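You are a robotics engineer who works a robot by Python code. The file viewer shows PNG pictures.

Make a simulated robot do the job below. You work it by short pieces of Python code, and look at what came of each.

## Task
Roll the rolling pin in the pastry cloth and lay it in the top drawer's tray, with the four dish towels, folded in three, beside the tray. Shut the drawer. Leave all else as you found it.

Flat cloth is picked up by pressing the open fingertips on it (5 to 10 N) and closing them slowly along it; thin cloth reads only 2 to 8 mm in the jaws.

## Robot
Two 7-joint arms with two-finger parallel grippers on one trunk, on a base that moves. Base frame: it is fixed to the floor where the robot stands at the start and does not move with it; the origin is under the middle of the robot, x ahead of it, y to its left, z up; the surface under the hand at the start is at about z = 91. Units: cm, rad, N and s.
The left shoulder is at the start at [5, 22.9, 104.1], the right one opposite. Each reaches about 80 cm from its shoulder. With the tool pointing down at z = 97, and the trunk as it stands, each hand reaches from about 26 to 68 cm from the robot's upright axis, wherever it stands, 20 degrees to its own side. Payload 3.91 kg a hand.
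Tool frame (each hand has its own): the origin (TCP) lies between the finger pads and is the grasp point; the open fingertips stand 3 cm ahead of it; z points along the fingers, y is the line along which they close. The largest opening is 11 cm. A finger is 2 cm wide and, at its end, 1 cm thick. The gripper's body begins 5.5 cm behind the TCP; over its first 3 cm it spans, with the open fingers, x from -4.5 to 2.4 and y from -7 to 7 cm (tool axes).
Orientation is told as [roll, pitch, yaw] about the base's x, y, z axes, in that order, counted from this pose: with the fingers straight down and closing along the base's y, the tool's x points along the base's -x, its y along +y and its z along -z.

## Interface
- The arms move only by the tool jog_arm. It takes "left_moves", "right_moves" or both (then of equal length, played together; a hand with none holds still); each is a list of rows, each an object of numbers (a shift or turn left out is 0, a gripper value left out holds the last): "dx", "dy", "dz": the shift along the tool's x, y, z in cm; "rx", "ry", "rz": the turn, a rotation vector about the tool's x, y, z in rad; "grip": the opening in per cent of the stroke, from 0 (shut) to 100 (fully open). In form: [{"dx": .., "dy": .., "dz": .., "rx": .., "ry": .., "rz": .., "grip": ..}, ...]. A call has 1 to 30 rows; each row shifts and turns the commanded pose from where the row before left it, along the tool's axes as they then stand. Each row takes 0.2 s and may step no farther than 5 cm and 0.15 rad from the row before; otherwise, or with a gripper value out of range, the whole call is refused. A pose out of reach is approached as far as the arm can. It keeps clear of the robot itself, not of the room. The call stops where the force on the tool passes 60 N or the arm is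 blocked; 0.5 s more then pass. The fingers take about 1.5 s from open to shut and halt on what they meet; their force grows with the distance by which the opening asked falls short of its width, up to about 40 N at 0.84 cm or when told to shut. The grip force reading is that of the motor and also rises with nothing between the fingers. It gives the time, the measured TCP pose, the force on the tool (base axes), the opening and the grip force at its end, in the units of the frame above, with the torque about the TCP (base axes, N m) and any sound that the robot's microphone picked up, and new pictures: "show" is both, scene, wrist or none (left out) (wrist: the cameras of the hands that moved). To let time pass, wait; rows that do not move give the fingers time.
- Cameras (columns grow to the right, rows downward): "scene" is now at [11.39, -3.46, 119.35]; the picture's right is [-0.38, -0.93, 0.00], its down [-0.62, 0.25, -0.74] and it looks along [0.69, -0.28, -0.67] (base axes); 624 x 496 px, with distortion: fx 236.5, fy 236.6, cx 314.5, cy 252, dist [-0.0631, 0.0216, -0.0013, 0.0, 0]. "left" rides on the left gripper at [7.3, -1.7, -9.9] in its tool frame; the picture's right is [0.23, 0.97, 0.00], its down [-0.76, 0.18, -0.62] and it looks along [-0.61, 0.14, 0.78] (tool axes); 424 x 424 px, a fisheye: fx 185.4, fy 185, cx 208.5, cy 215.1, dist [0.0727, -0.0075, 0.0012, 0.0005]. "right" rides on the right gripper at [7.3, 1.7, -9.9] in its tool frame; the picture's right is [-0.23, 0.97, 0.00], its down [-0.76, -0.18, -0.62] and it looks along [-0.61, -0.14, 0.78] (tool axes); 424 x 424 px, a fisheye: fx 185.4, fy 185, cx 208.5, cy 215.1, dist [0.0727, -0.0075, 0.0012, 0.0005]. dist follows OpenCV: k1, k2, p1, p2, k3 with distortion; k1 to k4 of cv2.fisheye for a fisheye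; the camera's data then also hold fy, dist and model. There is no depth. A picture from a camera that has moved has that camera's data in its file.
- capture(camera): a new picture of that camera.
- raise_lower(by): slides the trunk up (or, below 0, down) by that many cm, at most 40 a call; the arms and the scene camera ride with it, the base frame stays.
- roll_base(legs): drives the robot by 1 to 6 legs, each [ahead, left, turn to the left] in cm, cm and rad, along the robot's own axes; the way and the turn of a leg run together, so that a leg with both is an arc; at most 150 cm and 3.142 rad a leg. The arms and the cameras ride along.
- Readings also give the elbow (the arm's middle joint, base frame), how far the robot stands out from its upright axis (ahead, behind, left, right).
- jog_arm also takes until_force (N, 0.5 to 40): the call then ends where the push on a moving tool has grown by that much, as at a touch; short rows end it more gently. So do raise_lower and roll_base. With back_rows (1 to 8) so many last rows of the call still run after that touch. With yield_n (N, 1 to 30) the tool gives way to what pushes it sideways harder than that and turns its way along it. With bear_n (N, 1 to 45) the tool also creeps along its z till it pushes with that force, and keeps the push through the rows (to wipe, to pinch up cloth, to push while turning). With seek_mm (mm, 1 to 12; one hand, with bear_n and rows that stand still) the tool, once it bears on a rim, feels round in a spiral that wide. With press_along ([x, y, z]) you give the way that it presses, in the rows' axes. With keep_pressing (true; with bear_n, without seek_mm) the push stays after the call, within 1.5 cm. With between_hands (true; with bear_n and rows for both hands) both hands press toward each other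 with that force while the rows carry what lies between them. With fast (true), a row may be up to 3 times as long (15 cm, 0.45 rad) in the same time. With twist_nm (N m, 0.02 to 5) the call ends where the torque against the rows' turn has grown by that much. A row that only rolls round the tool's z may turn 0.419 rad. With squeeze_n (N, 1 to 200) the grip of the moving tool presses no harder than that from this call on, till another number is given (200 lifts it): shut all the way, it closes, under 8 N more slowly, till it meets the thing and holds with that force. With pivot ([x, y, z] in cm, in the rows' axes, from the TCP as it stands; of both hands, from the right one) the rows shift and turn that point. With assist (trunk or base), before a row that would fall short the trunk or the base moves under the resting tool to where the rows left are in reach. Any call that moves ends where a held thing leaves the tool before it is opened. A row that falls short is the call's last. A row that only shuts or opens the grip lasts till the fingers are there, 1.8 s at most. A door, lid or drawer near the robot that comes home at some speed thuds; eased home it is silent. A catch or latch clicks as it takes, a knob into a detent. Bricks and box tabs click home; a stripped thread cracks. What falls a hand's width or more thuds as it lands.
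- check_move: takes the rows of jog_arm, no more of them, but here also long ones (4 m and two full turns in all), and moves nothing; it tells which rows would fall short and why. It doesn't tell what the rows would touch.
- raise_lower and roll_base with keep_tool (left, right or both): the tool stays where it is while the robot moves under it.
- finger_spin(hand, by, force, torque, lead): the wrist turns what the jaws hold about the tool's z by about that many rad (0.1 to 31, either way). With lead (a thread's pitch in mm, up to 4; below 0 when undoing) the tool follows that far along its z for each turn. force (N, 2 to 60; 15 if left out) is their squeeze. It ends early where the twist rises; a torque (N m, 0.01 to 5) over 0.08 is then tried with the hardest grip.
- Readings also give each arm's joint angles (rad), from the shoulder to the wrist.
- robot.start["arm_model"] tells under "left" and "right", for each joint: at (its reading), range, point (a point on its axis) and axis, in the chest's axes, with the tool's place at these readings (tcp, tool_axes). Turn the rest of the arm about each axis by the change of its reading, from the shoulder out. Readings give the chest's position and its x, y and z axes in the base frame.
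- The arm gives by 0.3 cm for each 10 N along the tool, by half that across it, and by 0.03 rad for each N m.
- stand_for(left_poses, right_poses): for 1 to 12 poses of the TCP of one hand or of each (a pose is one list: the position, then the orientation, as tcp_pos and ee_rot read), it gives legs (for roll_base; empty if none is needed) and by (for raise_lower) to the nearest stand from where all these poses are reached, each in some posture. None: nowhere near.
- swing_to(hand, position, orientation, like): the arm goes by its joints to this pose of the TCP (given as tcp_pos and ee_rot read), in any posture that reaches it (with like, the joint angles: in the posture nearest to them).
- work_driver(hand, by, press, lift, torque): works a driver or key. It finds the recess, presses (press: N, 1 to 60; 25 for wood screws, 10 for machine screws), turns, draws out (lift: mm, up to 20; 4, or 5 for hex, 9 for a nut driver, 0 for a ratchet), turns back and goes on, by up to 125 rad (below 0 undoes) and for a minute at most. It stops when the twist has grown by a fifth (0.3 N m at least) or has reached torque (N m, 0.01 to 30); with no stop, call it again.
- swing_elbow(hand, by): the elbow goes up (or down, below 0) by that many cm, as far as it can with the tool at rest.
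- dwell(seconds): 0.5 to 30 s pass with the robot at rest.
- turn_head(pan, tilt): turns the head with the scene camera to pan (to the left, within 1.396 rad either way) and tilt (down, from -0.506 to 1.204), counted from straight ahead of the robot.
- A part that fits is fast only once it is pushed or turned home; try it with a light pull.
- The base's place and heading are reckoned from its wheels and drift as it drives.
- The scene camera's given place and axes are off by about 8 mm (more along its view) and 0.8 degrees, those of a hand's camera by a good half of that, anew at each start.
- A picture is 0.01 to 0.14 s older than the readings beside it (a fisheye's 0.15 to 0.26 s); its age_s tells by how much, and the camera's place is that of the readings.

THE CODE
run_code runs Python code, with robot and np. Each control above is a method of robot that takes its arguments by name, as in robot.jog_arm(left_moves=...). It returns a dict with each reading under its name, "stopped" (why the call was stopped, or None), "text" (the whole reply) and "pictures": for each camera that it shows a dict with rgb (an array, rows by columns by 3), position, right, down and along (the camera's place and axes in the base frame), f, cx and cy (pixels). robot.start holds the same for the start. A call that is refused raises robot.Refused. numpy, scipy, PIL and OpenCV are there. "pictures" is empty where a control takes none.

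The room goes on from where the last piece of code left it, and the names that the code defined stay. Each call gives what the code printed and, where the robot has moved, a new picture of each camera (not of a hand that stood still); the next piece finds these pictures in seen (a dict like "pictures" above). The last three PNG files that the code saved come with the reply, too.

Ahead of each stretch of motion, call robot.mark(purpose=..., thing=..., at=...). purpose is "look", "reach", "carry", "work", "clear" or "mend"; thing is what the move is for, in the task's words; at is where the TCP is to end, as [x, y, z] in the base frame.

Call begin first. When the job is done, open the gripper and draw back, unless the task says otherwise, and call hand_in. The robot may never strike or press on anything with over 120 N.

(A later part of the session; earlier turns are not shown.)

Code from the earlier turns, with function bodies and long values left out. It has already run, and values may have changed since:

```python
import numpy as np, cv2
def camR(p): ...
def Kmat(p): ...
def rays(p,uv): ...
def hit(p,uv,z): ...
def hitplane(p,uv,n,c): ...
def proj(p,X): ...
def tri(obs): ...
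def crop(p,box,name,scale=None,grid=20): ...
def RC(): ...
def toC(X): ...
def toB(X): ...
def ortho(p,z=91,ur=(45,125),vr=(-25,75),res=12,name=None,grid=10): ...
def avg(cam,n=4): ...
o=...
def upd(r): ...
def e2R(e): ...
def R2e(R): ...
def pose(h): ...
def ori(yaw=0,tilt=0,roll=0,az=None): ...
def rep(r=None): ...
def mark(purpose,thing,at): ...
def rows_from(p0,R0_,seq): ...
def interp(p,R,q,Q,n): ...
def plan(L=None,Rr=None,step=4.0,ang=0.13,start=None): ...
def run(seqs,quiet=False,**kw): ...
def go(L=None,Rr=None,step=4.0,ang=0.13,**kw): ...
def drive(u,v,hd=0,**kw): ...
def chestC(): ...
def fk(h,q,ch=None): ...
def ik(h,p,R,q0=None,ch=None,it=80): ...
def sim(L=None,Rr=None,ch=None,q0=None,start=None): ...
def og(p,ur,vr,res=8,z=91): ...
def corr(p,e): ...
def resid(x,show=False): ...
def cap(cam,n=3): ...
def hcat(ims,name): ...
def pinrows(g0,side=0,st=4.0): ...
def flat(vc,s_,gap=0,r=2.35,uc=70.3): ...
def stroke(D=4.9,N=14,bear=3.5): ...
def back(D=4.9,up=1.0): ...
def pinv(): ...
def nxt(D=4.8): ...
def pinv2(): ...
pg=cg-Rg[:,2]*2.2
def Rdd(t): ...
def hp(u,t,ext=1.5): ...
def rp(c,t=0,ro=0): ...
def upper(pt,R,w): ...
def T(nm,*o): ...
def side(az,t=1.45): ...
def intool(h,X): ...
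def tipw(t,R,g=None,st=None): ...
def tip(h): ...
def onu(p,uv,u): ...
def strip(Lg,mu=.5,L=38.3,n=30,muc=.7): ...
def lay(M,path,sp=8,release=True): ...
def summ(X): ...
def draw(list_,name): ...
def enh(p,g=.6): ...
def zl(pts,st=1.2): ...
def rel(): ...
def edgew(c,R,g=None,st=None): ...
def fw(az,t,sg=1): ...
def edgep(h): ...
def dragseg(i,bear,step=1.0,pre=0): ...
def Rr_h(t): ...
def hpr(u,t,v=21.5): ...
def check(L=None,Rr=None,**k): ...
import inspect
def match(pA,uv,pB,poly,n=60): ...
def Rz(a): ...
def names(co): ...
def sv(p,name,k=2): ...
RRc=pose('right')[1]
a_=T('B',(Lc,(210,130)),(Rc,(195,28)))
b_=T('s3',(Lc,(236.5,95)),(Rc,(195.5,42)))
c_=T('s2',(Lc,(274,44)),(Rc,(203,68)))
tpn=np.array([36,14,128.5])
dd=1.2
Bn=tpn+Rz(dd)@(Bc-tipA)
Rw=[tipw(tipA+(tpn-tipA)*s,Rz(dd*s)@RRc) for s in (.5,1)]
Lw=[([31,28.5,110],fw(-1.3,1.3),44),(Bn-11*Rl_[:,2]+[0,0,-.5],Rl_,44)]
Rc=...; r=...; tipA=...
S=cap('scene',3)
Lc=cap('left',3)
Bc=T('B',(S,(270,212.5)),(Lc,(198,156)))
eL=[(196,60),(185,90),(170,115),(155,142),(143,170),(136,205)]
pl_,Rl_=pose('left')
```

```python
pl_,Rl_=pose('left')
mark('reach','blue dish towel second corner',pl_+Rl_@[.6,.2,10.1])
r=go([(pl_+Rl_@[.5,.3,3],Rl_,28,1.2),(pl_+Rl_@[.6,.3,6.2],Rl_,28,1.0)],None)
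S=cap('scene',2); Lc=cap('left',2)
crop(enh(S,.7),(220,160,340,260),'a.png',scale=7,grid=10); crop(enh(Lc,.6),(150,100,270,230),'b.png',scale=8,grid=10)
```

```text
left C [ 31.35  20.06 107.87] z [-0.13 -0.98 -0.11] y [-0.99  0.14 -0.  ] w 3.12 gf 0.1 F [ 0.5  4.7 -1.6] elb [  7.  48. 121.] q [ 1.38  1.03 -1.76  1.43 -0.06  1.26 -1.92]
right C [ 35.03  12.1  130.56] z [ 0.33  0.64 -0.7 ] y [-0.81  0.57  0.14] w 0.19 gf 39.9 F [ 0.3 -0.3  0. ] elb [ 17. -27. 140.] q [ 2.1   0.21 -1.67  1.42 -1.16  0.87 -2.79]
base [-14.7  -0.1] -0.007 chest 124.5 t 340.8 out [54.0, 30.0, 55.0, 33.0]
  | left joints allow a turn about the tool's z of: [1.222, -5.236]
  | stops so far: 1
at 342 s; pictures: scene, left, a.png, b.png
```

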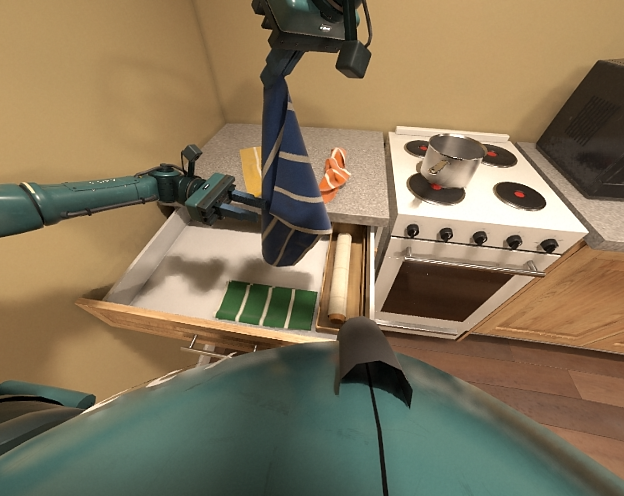

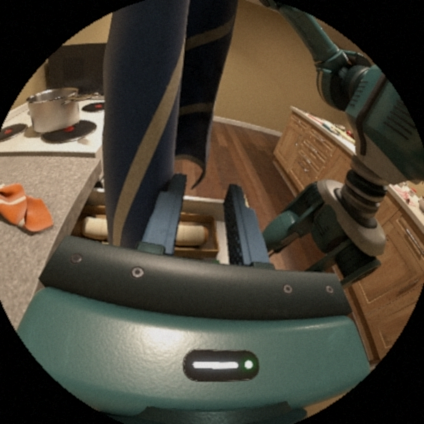

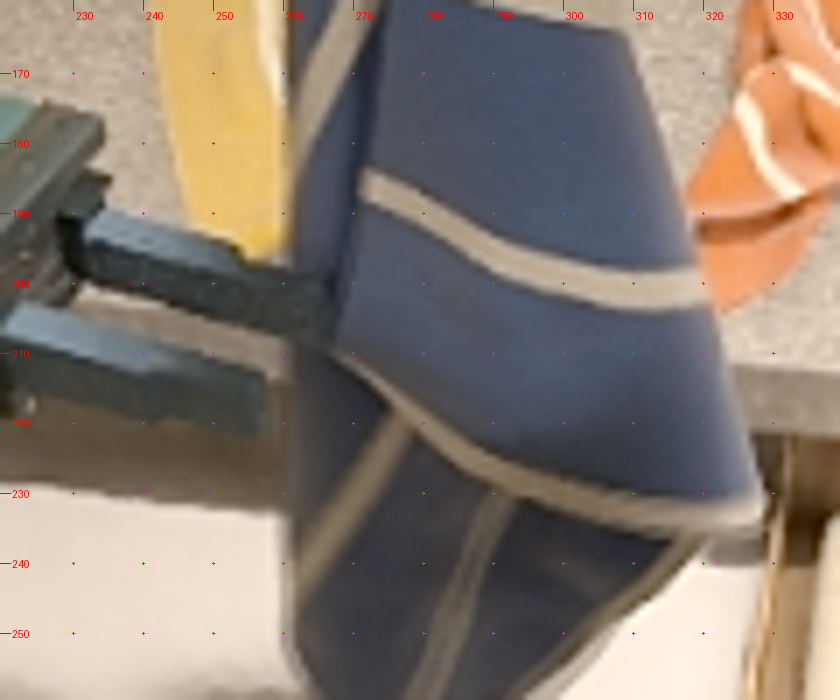

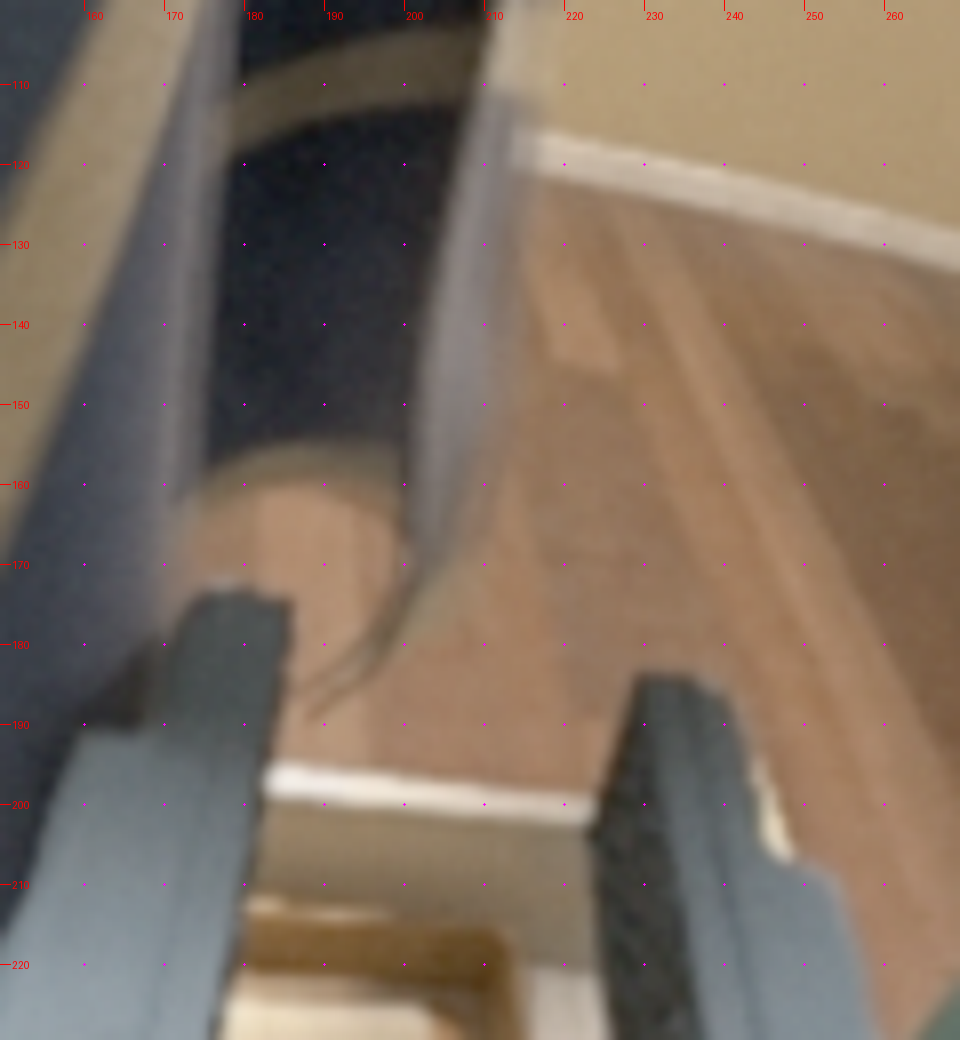

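```python
S=cap('scene',1); Lc=cap('left',1)
crop(enh(Lc,.6),(150,100,270,230),'b.png',scale=6,grid=10)
Bc=T('B',(S,(267.5,209)),(Lc,(187,188))); print(intool('left',Bc))
pl_,Rl_=pose('left')
r=go([(pl_+Rl_@[.1,-.35,1.2],Rl_,28,.7),(pl_+Rl_@[.1,-.4,3.7],Rl_,28,.8)],None)
S=cap('scene',2); Lc=cap('left',2)
crop(enh(S,.7),(220,160,340,260),'a.png',scale=7,grid=10); crop(enh(Lc,.6),(150,120,270,250),'c.png',scale=7,grid=10)
```

```text
B [ 32.4  16.6 106.8] [0.25 0.25] dist to tip 22.1
[-0.7 -1.5  3.4]
left C [ 31.15  16.4  107.56] z [-0.13 -0.98 -0.12] y [-0.99  0.14 -0.  ] w 3.12 gf 0.1 F [ 0.7  5.  -1.7] elb [  8.  48. 120.] q [ 1.36  0.99 -1.74  1.49 -0.07  1.16 -1.91]
right C [ 35.02  12.11 130.56] z [ 0.33  0.64 -0.7 ] y [-0.81  0.57  0.14] w 0.19 gf 39.6 F [ 0.3 -0.3  0. ] elb [ 17. -27. 140.] q [ 2.1   0.21 -1.67  1.42 -1.16  0.87 -2.79]
base [-14.7  -0.1] -0.007 chest 124.5 t 346.7 out [54.0, 30.0, 54.0, 33.0]
  | left joints allow a turn about the tool's z of: [1.222, -5.236]
  | stops so far: 1
at 348 s; pictures: scene, left, b.png, a.png, c.png
```

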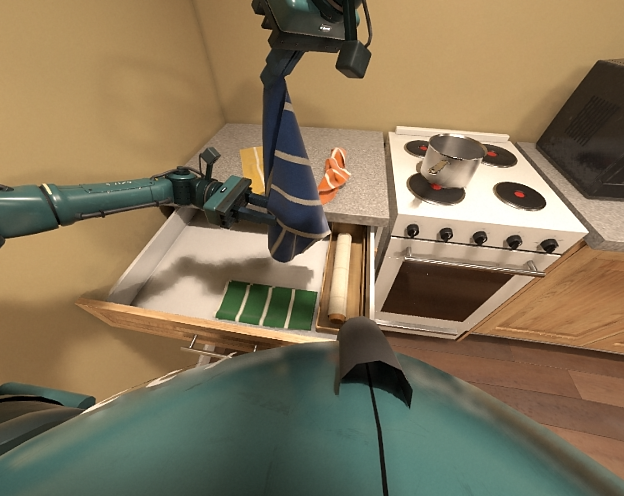

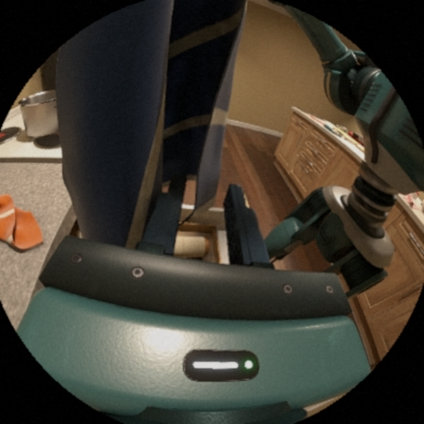

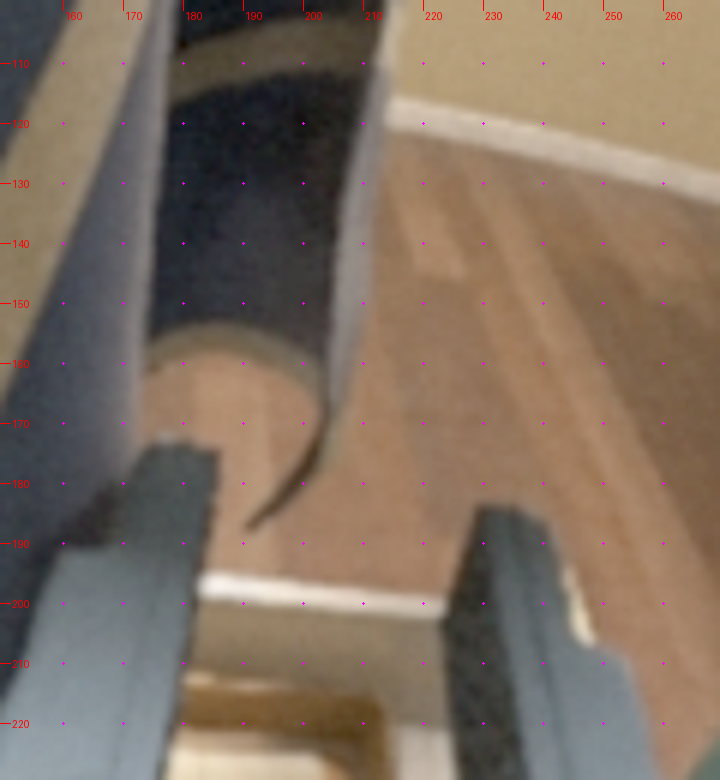

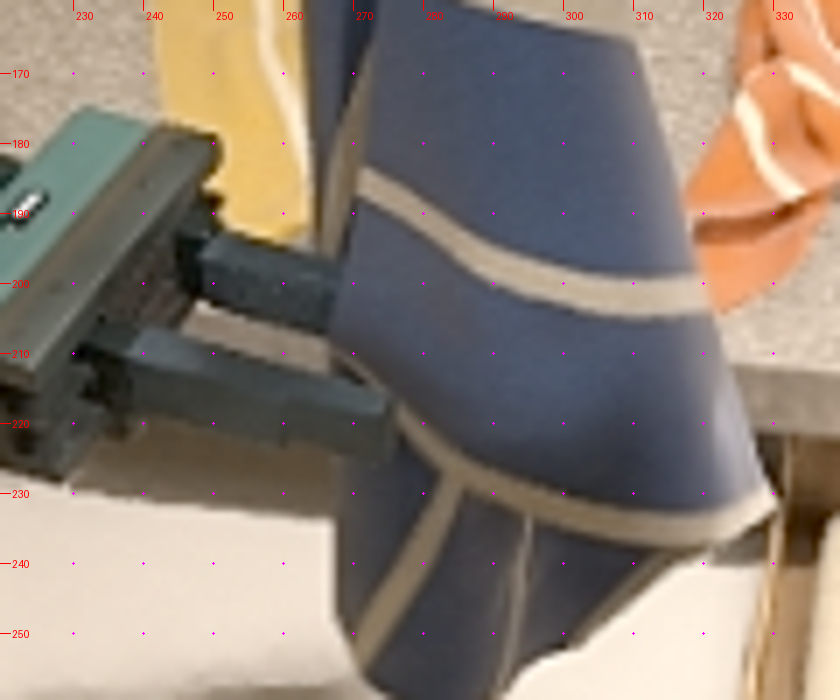

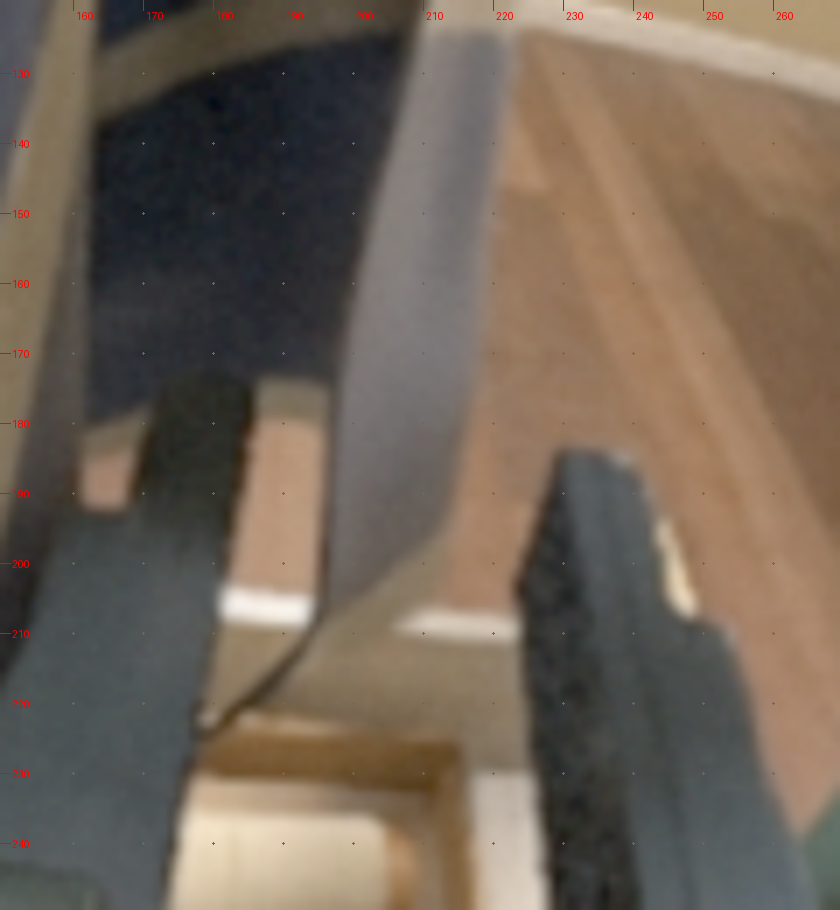

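```python
pl_,Rl_=pose('left')
r=go([(pl_+Rl_@[.15,.1,-.35],Rl_,0)],None)
S=cap('scene',1); Lc=cap('left',1)
crop(enh(S,.7),(220,160,340,260),'a.png',scale=6,grid=10); crop(enh(Lc,.6),(150,120,270,250),'c.png',scale=6,grid=10)
ortho(S,76.8,(10,55),(-10,45),.06,'o.png',5)
print(tip('left'),tip('right'))
```

```text
left C [ 31.14  16.75 107.77] z [-0.13 -0.98 -0.12] y [-0.99  0.13 -0.  ] w 0.19 gf 39.8 F [ 0.5  4.8 -1.7] elb [  8.  48. 120.] q [ 1.36  1.   -1.74  1.49 -0.07  1.17 -1.9 ]
right C [ 35.02  12.11 130.56] z [ 0.33  0.64 -0.7 ] y [-0.81  0.57  0.14] w 0.19 gf 40.4 F [ 0.3 -0.3  0. ] elb [ 17. -27. 140.] q [ 2.1   0.21 -1.67  1.42 -1.16  0.87 -2.79]
base [-14.7  -0.1] -0.007 chest 124.5 t 348.9 out [54.0, 30.0, 54.0, 33.0]
  | left joints allow a turn about the tool's z of: [1.222, -5.236]
  | stops so far: 1
[ 30.73945659  13.79763355 107.42354281] [ 36.00072654  14.0216783  128.46735577]
at 350 s; pictures: scene, left, a.png, c.png
```

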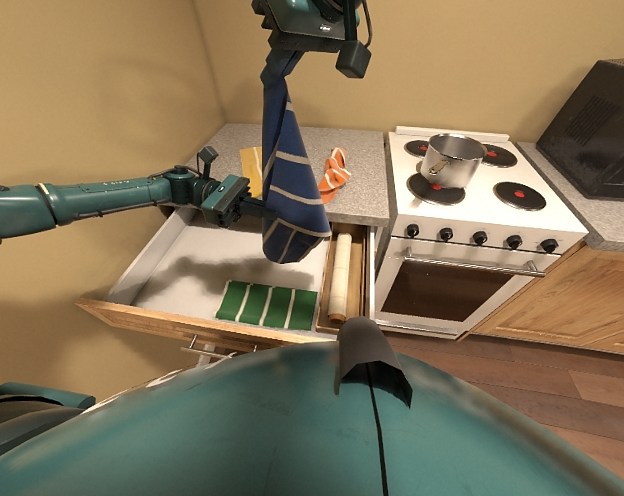

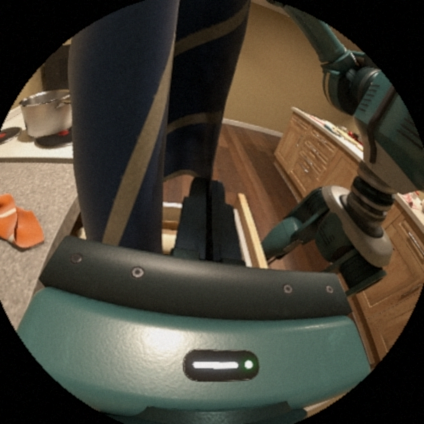

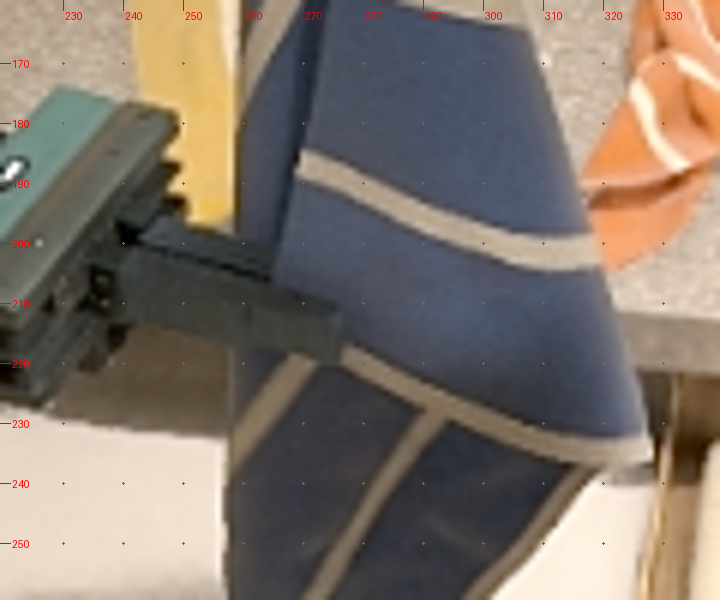

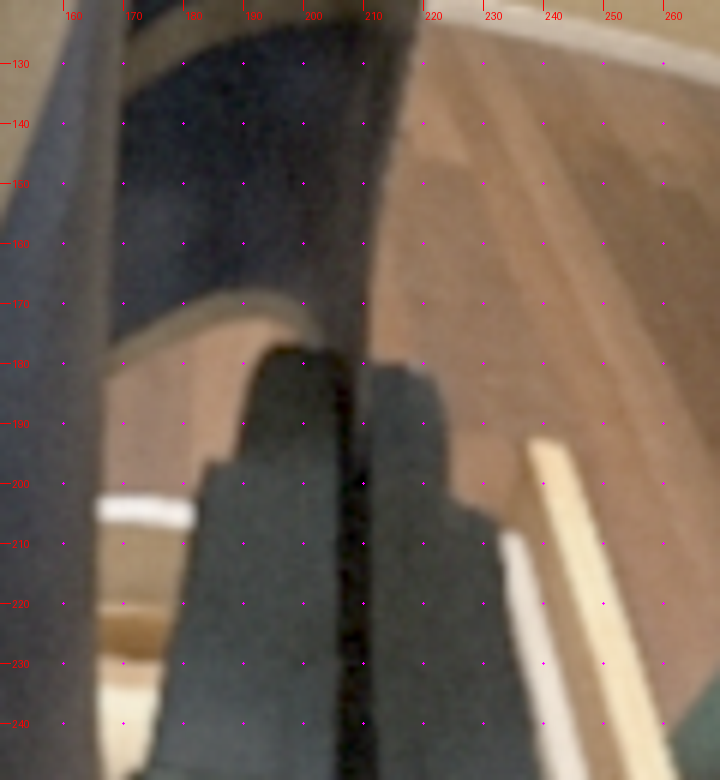

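```python
RR=ori(-np.pi/2,tilt=.1,az=np.pi/2); RL=ori(np.pi/2,tilt=.3,az=-np.pi/2)
Rw=[tipw([34,11,127],ori(.1,tilt=.65,az=.3)),tipw([31,9,125],ori(-.75,tilt=.35,az=0)),tipw([27,8.6,121],RR)]
Lw=[tipw([30,22,110],fw(-1.65,1.15)),tipw([29,28.5,116],fw(-1.6,.7)),tipw([27,33,121],RL)]
sim(Lw,Rw); r=check(Lw,Rw)
if 'every row' in r['text']:
    mark('work','blue dish towel',Lw[-1][0])
    r=go(Lw,Rw,ang=.11)
    r=robot.dwell(seconds=2)
    S=cap('scene',2); Lc=cap('left',1); Rc=cap('right',1)
    sv(S,'s.png')
```

```text
l [ 30.  25. 111.] err 0.0 0.00 q [ 1.64  1.19 -1.83  1.58 -0.35  1.22 -1.64] elb [  3.  51. 125.] wr [ 32.  42. 119.] maxv 51
l [ 29.  30. 118.] err 0.0 0.00 q [ 2.    1.25 -1.85  1.64 -0.77  1.45 -1.23] elb [  1.  52. 129.] wr [ 29.  43. 133.] maxv 52
l [ 27.  34. 124.] err 0.0 0.00 q [ 2.23  1.19 -1.84  1.67 -1.03  1.74 -1.02] elb [  1.  51. 132.] wr [ 27.  39. 142.] maxv 51
r [ 32.  10. 129.] err 0.0 0.00 q [ 2.45 -0.01 -1.93  1.49 -1.24  1.07 -1.8 ] elb [ 10. -21. 148.] wr [ 21.   7. 145.] maxv -21
r [ 30.   9. 128.] err 0.0 0.00 q [ 2.45 -0.1  -1.98  1.32 -0.92  1.32 -1.18] elb [ 10. -18. 148.] wr [ 23.   9. 146.] maxv -18
r [ 27.   8. 124.] err 0.0 0.00 q [ 2.39 -0.06 -2.06  1.33 -0.59  1.31 -0.5 ] elb [ 12. -19. 146.] wr [ 27.   6. 143.] maxv -18
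every row is in reach
left C [ 27.07  33.83 123.87] z [-0.   -0.3  -0.95] y [-1.  0.  0.] w 0.19 gf 39.5 F [-0.5  0.2 -0.9] elb [  1.  51. 132.] q [ 2.2   1.19 -1.82  1.66 -1.03  1.74 -1.02]
right C [ 27.     8.31 123.95] z [ 0.   0.1 -1. ] y [1. 0. 0.] w 0.19 gf 40.3 F [0.5 1.5 0.1] elb [ 12. -19. 147.] q [ 2.4  -0.06 -2.06  1.33 -0.58  1.3  -0.5 ]
base [-14.7  -0.1] -0.007 chest 124.59 t 357.6 out [48.0, 30.0, 57.0, 30.0]
  | left joints allow a turn about the tool's z of: [1.92, -4.189]
  | right joints allow a turn about the tool's z of: [2.443, -2.793]
  | stops so far: 1
at 360 s; pictures: scene, right, left, s.png
```

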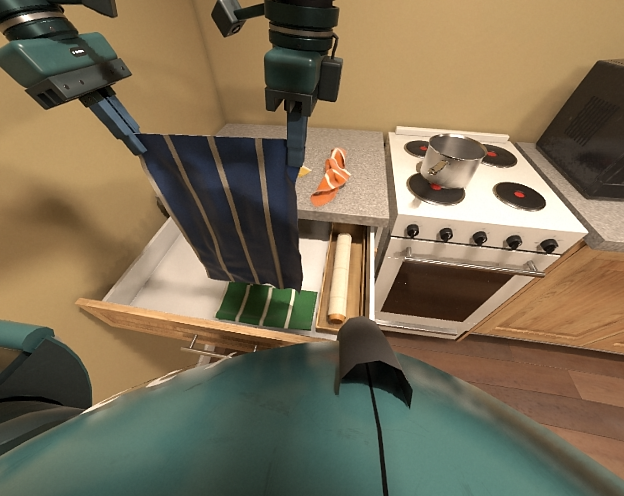

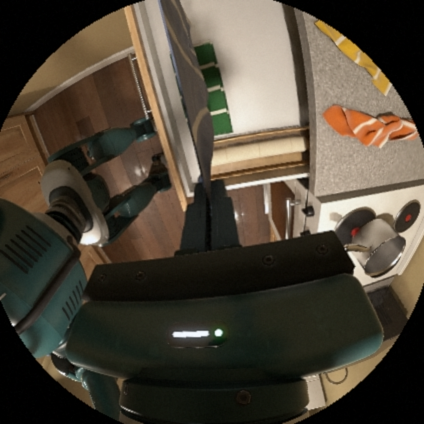

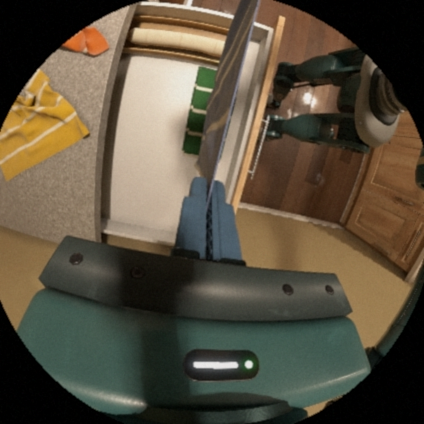

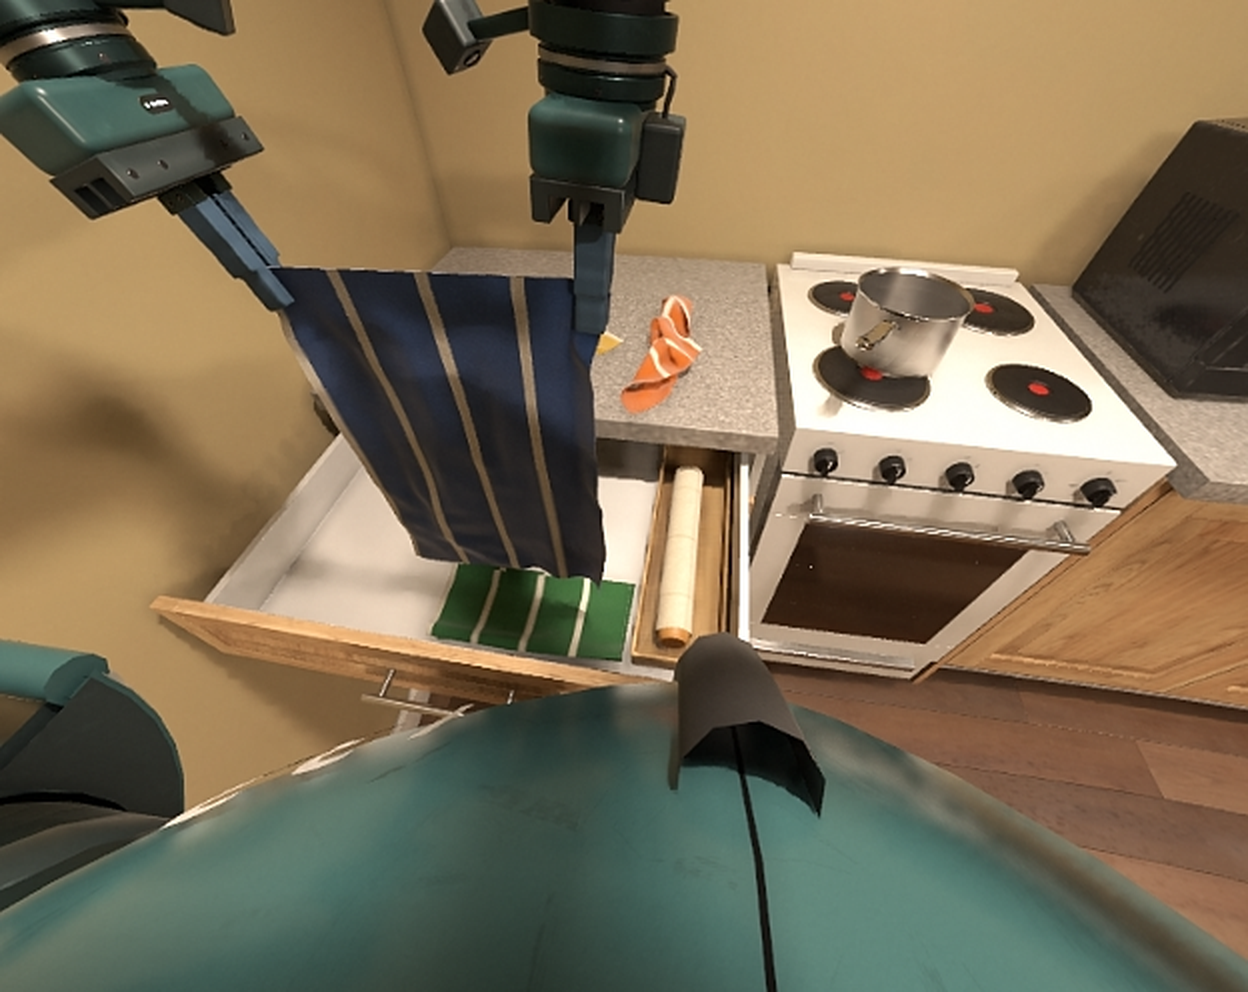

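```python
S=cap('scene',3); Lc=cap('left',3); Rc=cap('right',3)
crop(enh(S,.7),(195,250,335,345),'a.png',scale=8,grid=10); crop(enh(Lc,.7),(165,40,265,190),'b.png',scale=6,grid=10); crop(enh(Rc,.7),(160,20,260,190),'c.png',scale=6,grid=10)
for nm,uv in [('near-left',(216,317)),('near-right',(311.5,329.5)),('far-right',(317,292)),('far-left',(230,281))]:
    print(nm,toC(hit(S,uv,76.8)).round(1))
print('tray',toC(hit(S,(316.5,328),79)).round(1),toC(hit(S,(330,240),79)).round(1))
print('bottom', onu(S,(208,277),27),onu(S,(300,291),27))
```

```text
near-left [[20.4 33.  76.8]]
near-right [[21.   6.  76.8]]
far-right [[32.6  6.2 76.8]]
far-left [[32.4 33.5 76.8]]
tray [[20.7  4.6 79. ]] [[52.2  4.6 79. ]]
bottom [[27.         34.67742396 86.57832629]] [[27.          9.79019488 85.74422383]]
at 360 s; pictures: a.png, b.png, c.png
```

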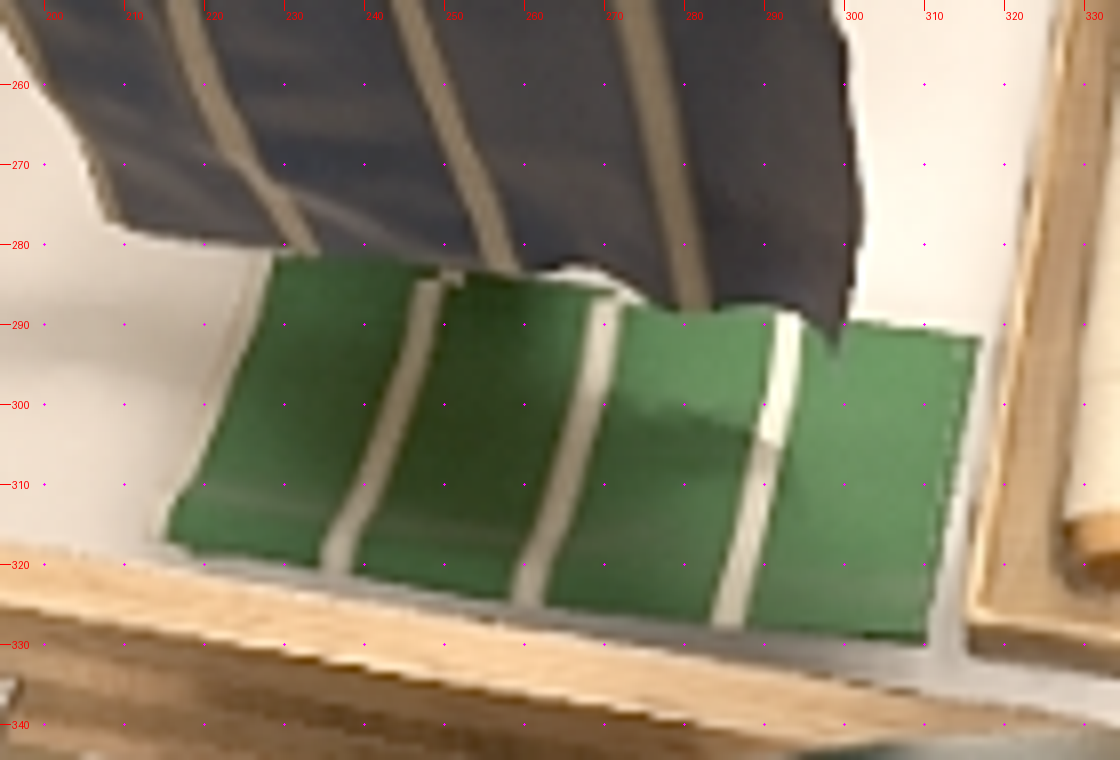

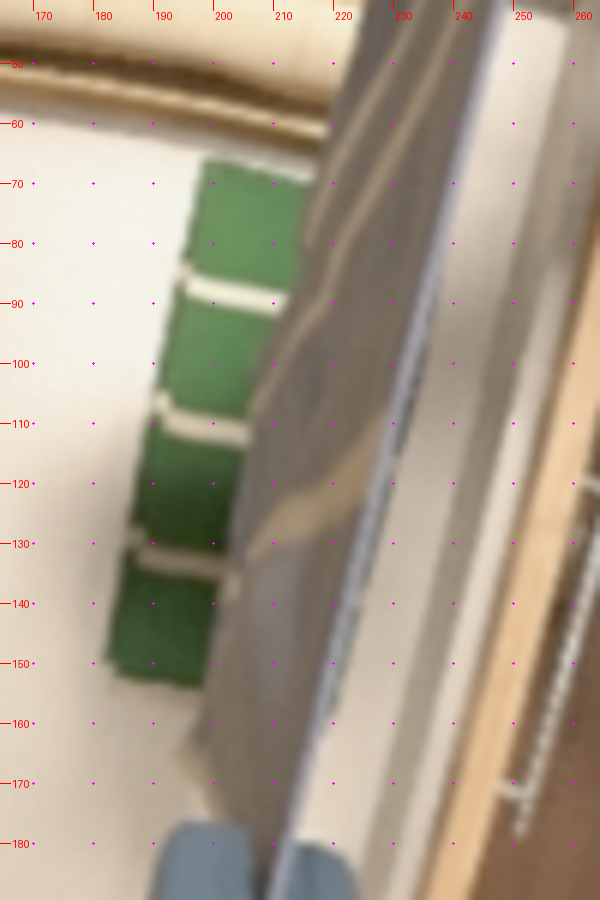

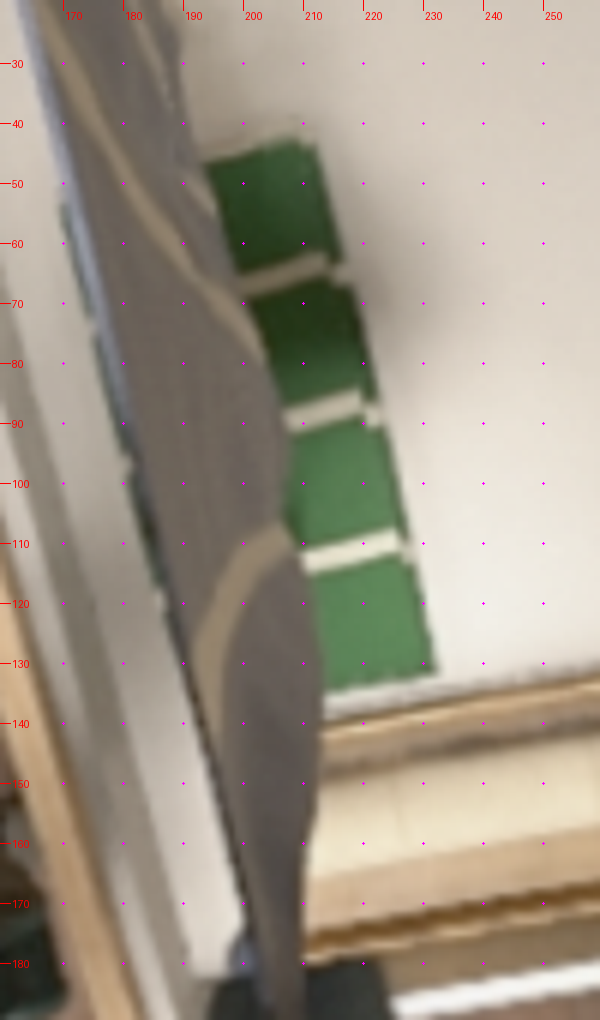

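```python
tipA=tip('left')
T('BL',(S,(208.5,277.5)),(Lc,(195,165)))
T('st3',(S,(233,281)),(Lc,(203,138)))
tipA=tip('right')
T('BR',(S,(299,293)),(Rc,(198.5,178)))
T('st3r',(S,(233,281)),(Rc,(191,48)))
print(toC(hit(S,(230,281),76.8)), toC(hit(Lc,(182,150),76.5)),toC(hit(Lc,(199,66),76.5)),toC(hit(Rc,(212,43),76.5)),toC(hit(Rc,(232.5,131.5),76.5)))
print('top edge',onu(S,(136,133),27),onu(S,(286,139.5),27))
for uv in [(166,135),(210,137),(258,139)]: print(onu(S,uv,27).round(1))
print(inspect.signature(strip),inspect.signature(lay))
```

```text
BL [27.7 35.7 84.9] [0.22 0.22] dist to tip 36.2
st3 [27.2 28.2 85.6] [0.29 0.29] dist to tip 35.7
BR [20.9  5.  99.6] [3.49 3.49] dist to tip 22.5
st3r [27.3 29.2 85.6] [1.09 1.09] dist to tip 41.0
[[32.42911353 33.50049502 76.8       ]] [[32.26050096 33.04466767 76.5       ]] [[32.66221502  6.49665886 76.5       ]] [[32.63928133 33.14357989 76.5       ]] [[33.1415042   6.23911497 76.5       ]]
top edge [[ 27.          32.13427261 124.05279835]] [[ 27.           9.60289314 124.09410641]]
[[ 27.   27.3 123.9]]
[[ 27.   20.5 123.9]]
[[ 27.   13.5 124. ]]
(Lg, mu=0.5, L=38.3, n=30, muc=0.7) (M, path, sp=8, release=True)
at 360 s; pictures: none, as the robot has not moved
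```

```python
import matplotlib; matplotlib.use('Agg'); import matplotlib.pyplot as plt
pg=[(-.3,42),(-2.4,39.9),(-2.4,39.8),(-.6,38.3),(2.2,36.6),(5.2,33.6),(11.5,26.9),(12.6,26.1),(8.2,23.7),(-2.8,12.2),(2.2,10.4),(9.0,4.2),(10.1,2.1)]
def simlay(Lh,path,Lg=2.,mu=.5):
    M=strip(Lg,mu=mu,L=Lh); return lay(M,path)
o=simlay(38,pg); print(type(o),len(o),np.shape(o[0]),np.shape(o[-1]))
```

```text
Traceback (most recent call last):
  File "code113", line 2, in <module>
    import matplotlib; matplotlib.use('Agg'); import matplotlib.pyplot as plt
    ^^^^^^^^^^^^^^^^^
ModuleNotFoundError: No module named 'matplotlib'
at 360 s; pictures: none, as the robot has not moved
```

```python
pg=[(-.3,42),(-2.4,39.9),(-2.4,39.8),(-.6,38.3),(2.2,36.6),(5.2,33.6),(11.5,26.9),(12.6,26.1),(8.2,23.7),(-2.8,12.2),(2.2,10.4),(9.0,4.2),(10.1,2.1)]
def simlay(Lh,path,Lg=2.,mu=.5):
    M=strip(Lg,mu=mu,L=Lh); return lay(M,path)
o=simlay(38,pg); print(type(o),len(o),np.shape(o[0]),np.shape(o[-1])); print(np.round(o[-1],1).T)
```

```text
<class 'list'> 13 (31, 2) (31, 2)
[[10.1  9.9  8.6  7.4  6.1  4.8  3.6  2.5  1.3  0.2  0.7  1.9  3.2  4.5
   5.7  7.   8.3  9.5 10.6 11.9 12.  10.7  9.4  8.2  6.9  5.6  4.4  3.1
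   1.8  0.6 -0.7]
 [ 2.1  0.9  0.5  0.5  0.5  0.6  1.   1.6  2.   1.5  0.3  0.3  0.3  0.3
   0.3  0.3  0.3  0.4  1.1  1.4  0.1  0.1  0.1  0.1  0.1  0.1  0.1  0.1
   0.1  0.1  0.1]]
at 360 s; pictures: none, as the robot has not moved
```

```python
def summ(o):
    P=np.array(o[-1]); x=P[:,0]
    i2=np.argmin(x[:16]); i1=i2+np.argmax(x[i2:])
    return dict(end=round(x[-1],1),fold1=round(x[i1],1),fold2=round(x[i2],1),tip=P[0].round(1),zmax=round(P[3:,1].max(),1))
def bpath(Lh):
    s=38-Lh
    return [(0.3,42-s),(-1.8,39.9-s),(-1.8,39.8-s),(0,38.3-s),(2.6,36.6-s),(5.6,33.6-s),(11.9,26.9-s),(12.9,26.0-s),(8.8,23.6-s),(-2.4,12.1-s*.95),(1.9,10.4-s*.95),(9.0-s*.9,4.0),(10.1-s*.95,2.0)]
for Lg in (1.5,2,2.5):
    print(Lg,summ(simlay(38,pg,Lg)),summ(simlay(35.8,bpath(35.8),Lg)))
```

```text
1.5 {'end': np.float64(0.3), 'fold1': np.float64(12.9), 'fold2': np.float64(-0.3), 'tip': array([10.1,  2.1]), 'zmax': np.float64(1.5)} {'end': np.float64(0.7), 'fold1': np.float64(13.0), 'fold2': np.float64(0.1), 'tip': array([8., 2.]), 'zmax': np.float64(1.4)}
2 {'end': np.float64(-0.7), 'fold1': np.float64(12.0), 'fold2': np.float64(0.2), 'tip': array([10.1,  2.1]), 'zmax': np.float64(2.0)} {'end': np.float64(-0.2), 'fold1': np.float64(12.5), 'fold2': np.float64(0.3), 'tip': array([8., 2.]), 'zmax': np.float64(2.0)}
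2.5 {'end': np.float64(-1.3), 'fold1': np.float64(11.9), 'fold2': np.float64(0.2), 'tip': array([10.1,  2.1]), 'zmax': np.float64(2.4)} {'end': np.float64(-0.8), 'fold1': np.float64(12.0), 'fold2': np.float64(0.3), 'tip': array([8., 2.]), 'zmax': np.float64(2.3)}
at 360 s; pictures: none, as the robot has not moved
```

```python
vR=7.7; vL=32.0; X0=20.8; ZF=76.5
ph1=[(-.8,39.0)]; ph1b=[(0,36.9),(3,34.8),(6,31.7),(12.2,24.9)]
ph2=[(12.9,23.8),(8.8,21.4),(-2.4,10),(1.9,8.3),(7,4),(8,2)]
La,Ra=zl(ph1+ph1b+ph2); r=check(La,Ra); sim(La[-4:],Ra[-4:])
if 'every row' in r['text']:
    mark('work','blue dish towel',zl(ph1b)[0][-1][0])
    r=go(*zl(ph1,1.5)); r=robot.dwell(seconds=1.5)
    r=go(*zl(ph1b,1.0))
    S=cap('scene',2); Lc=cap('left',1); Rc=cap('right',1)
    crop(enh(S,.7),(170,150,350,345),'a.png',scale=5,grid=10)
```

```text
every row is in reach
l [18. 33. 89.] err 0.0 0.00 q [ 1.63  1.38 -2.24  2.   -1.53  0.85 -1.07] elb [ -2.  53. 124.] wr [ 18.  38. 108.] maxv 53
l [23. 33. 88.] err 0.0 0.00 q [ 1.59  1.23 -2.23  1.82 -1.41  0.79 -1.14] elb [  2.  52. 124.] wr [ 23.  38. 106.] maxv 52
l [28. 33. 83.] err 0.0 0.00 q [ 1.45  1.02 -2.19  1.53 -1.23  0.73 -1.3 ] elb [  8.  48. 121.] wr [ 28.  38. 102.] maxv 48
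l [29. 33. 81.] err 0.0 0.00 q [ 1.39  0.97 -2.17  1.44 -1.18  0.71 -1.36] elb [  9.  47. 120.] wr [ 29.  38. 100.] maxv 47
r [18.  7. 89.] err 0.0 0.00 q [ 1.95 -0.36 -2.49  1.7  -1.12  0.44  0.05] elb [ 17. -11. 134.] wr [ 18.   6. 108.] maxv -11
r [23.  7. 88.] err 0.0 0.00 q [ 1.82 -0.29 -2.49  1.53 -1.09  0.54 -0.12] elb [ 19. -13. 130.] wr [ 23.   6. 107.] maxv -13
r [28.  7. 83.] err 0.0 0.00 q [ 1.61 -0.26 -2.49  1.23 -1.06  0.64 -0.34] elb [ 20. -14. 124.] wr [ 28.   5. 102.] maxv -14
r [29.  7. 81.] err 0.0 0.00 q [ 1.53 -0.26 -2.49  1.13 -1.06  0.66 -0.4 ] elb [ 20. -14. 122.] wr [ 29.   6. 100.] maxv -14
left C [ 19.97  32.9  118.4 ] z [-0.   -0.29 -0.96] y [-1.  0.  0.] w 0.19 gf 39.7 F [-0.5 -0.3 -1.1] elb [ -5.  53. 128.] q [ 2.17  1.44 -1.8   2.03 -1.09  1.68 -0.91]
right C [ 20.03   7.4  118.54] z [ 0.   0.1 -1. ] y [1. 0. 0.] w 0.19 gf 39.5 F [0.3 1.6 0.1] elb [ 11. -21. 148.] q [ 2.46 -0.01 -2.06  1.7  -0.62  1.07 -0.31]
base [-14.7  -0.1] -0.007 chest 124.59 t 361.7 out [40.0, 30.0, 60.0, 30.0]
  | left joints allow a turn about the tool's z of: [2.094, -3.84]
  | right joints allow a turn about the tool's z of: [1.92, -2.967]
  | stops so far: 1
left C [ 33.04  32.86 104.21] z [-0.   -0.3  -0.96] y [-1.  0.  0.] w 0.19 gf 40.3 F [-0.3  0.1 -0.8] elb [  6.  50. 128.] q [ 1.82  1.1  -1.98  1.58 -1.18  1.27 -1.19]
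right C [ 32.99   7.46 104.27] z [-0.    0.1  -0.99] y [ 1.  0. -0.] w 0.19 gf 39.5 F [0.3 1.3 0.2] elb [ 19. -18. 136.] q [ 1.98 -0.11 -2.23  1.28 -0.84  1.01 -0.52]
base [-14.7  -0.1] -0.007 chest 124.51 t 368.2 out [54.0, 30.0, 56.0, 30.0]
  | left joints allow a turn about the tool's z of: [1.745, -4.189]
  | right joints allow a turn about the tool's z of: [3.665, -2.618]
  | stops so far: 1
at 369 s; pictures: scene, right, left, a.png
```

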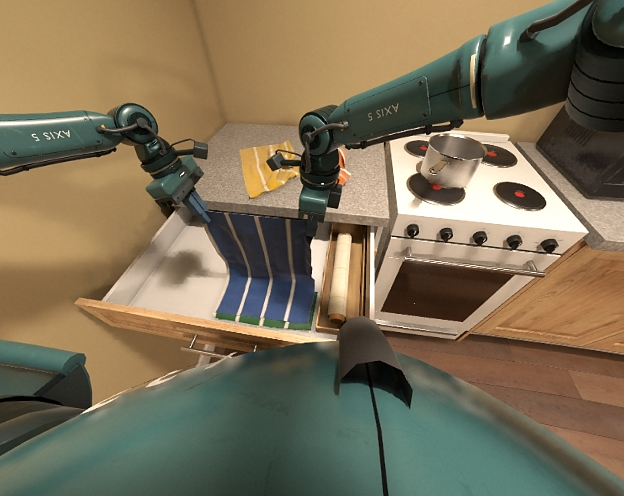

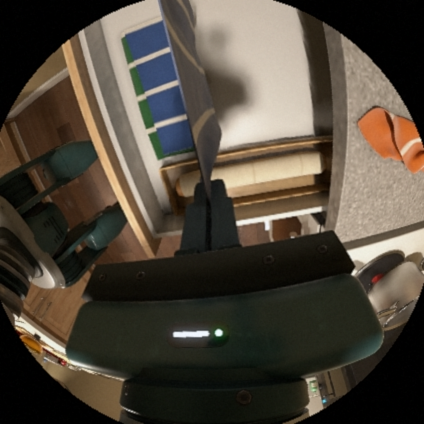

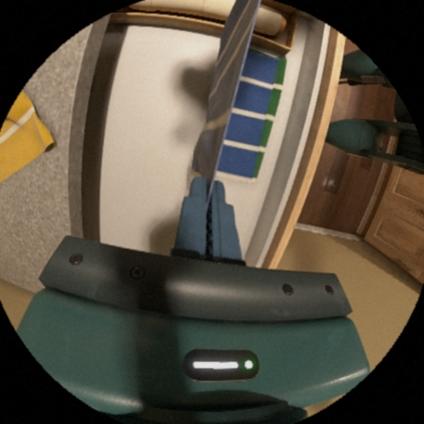

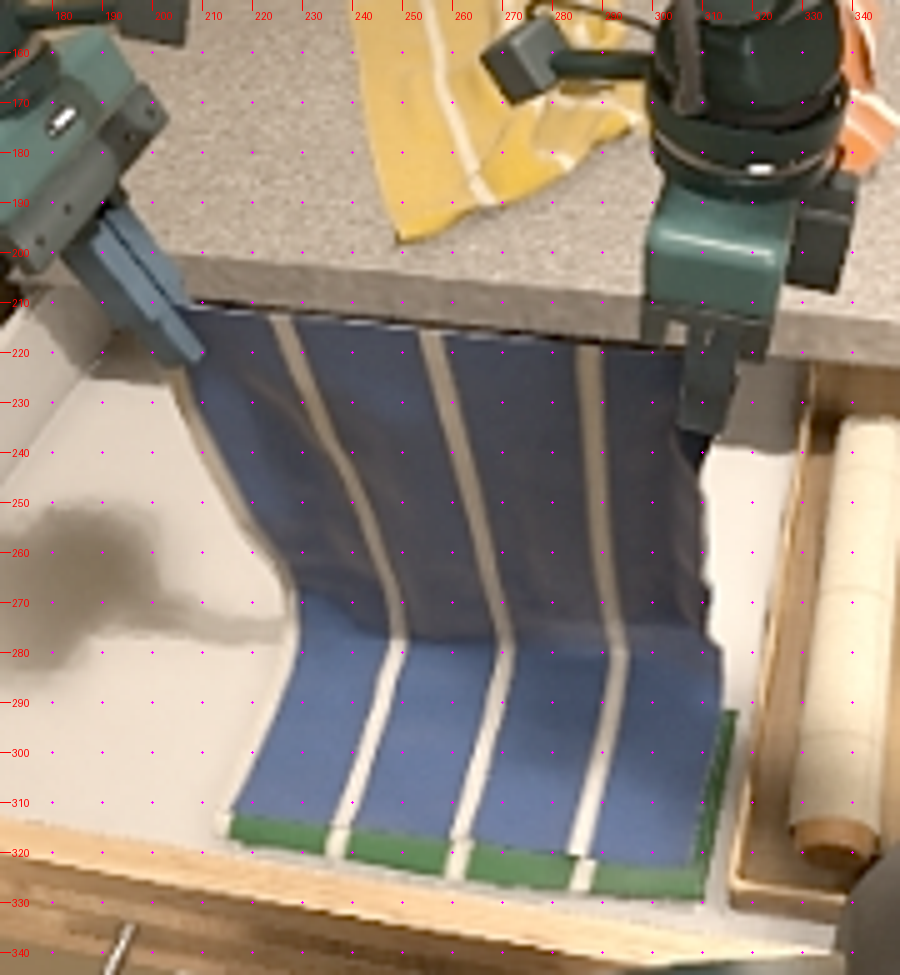

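```python
print(toC(hit(S,(216,312),77.2)).round(1),toC(hit(S,(308,323),77.2)).round(1))
X0=21.1; ZF=76.4
mark('work','blue dish towel',zl(ph2)[0][-1][0])
r=go(*zl(ph2,1.2))
S=cap('scene',2); Lc=cap('left',1); Rc=cap('right',1)
crop(enh(S,.7),(180,220,350,345),'a.png',scale=6,grid=10)
```

```text
[[21.6 33.3 77.2]] [[22.4  7.2 77.2]]
left C [29.16 32.86 81.28] z [ 0.   -0.3  -0.95] y [-1.  0. -0.] w 0.19 gf 39.9 F [-0.6  0.1 -0.8] elb [  8.  48. 119.] q [ 1.31  0.98 -2.04  1.42 -1.25  0.76 -1.34]
right C [29.08  7.4  81.4 ] z [-0.01  0.1  -0.99] y [ 1.   -0.   -0.01] w 0.19 gf 40.2 F [0.6 1.4 0.4] elb [ 20. -17. 117.] q [ 1.37 -0.12 -2.18  1.11 -1.44  0.87 -0.33]
base [-14.7  -0.1] -0.007 chest 124.48 t 376.7 out [50.0, 30.0, 54.0, 30.0]
  | left joints allow a turn about the tool's z of: [1.571, -4.538]
  | right joints allow a turn about the tool's z of: [3.491, -2.618]
  | stops so far: 1
at 377 s; pictures: scene, right, left, a.png
```

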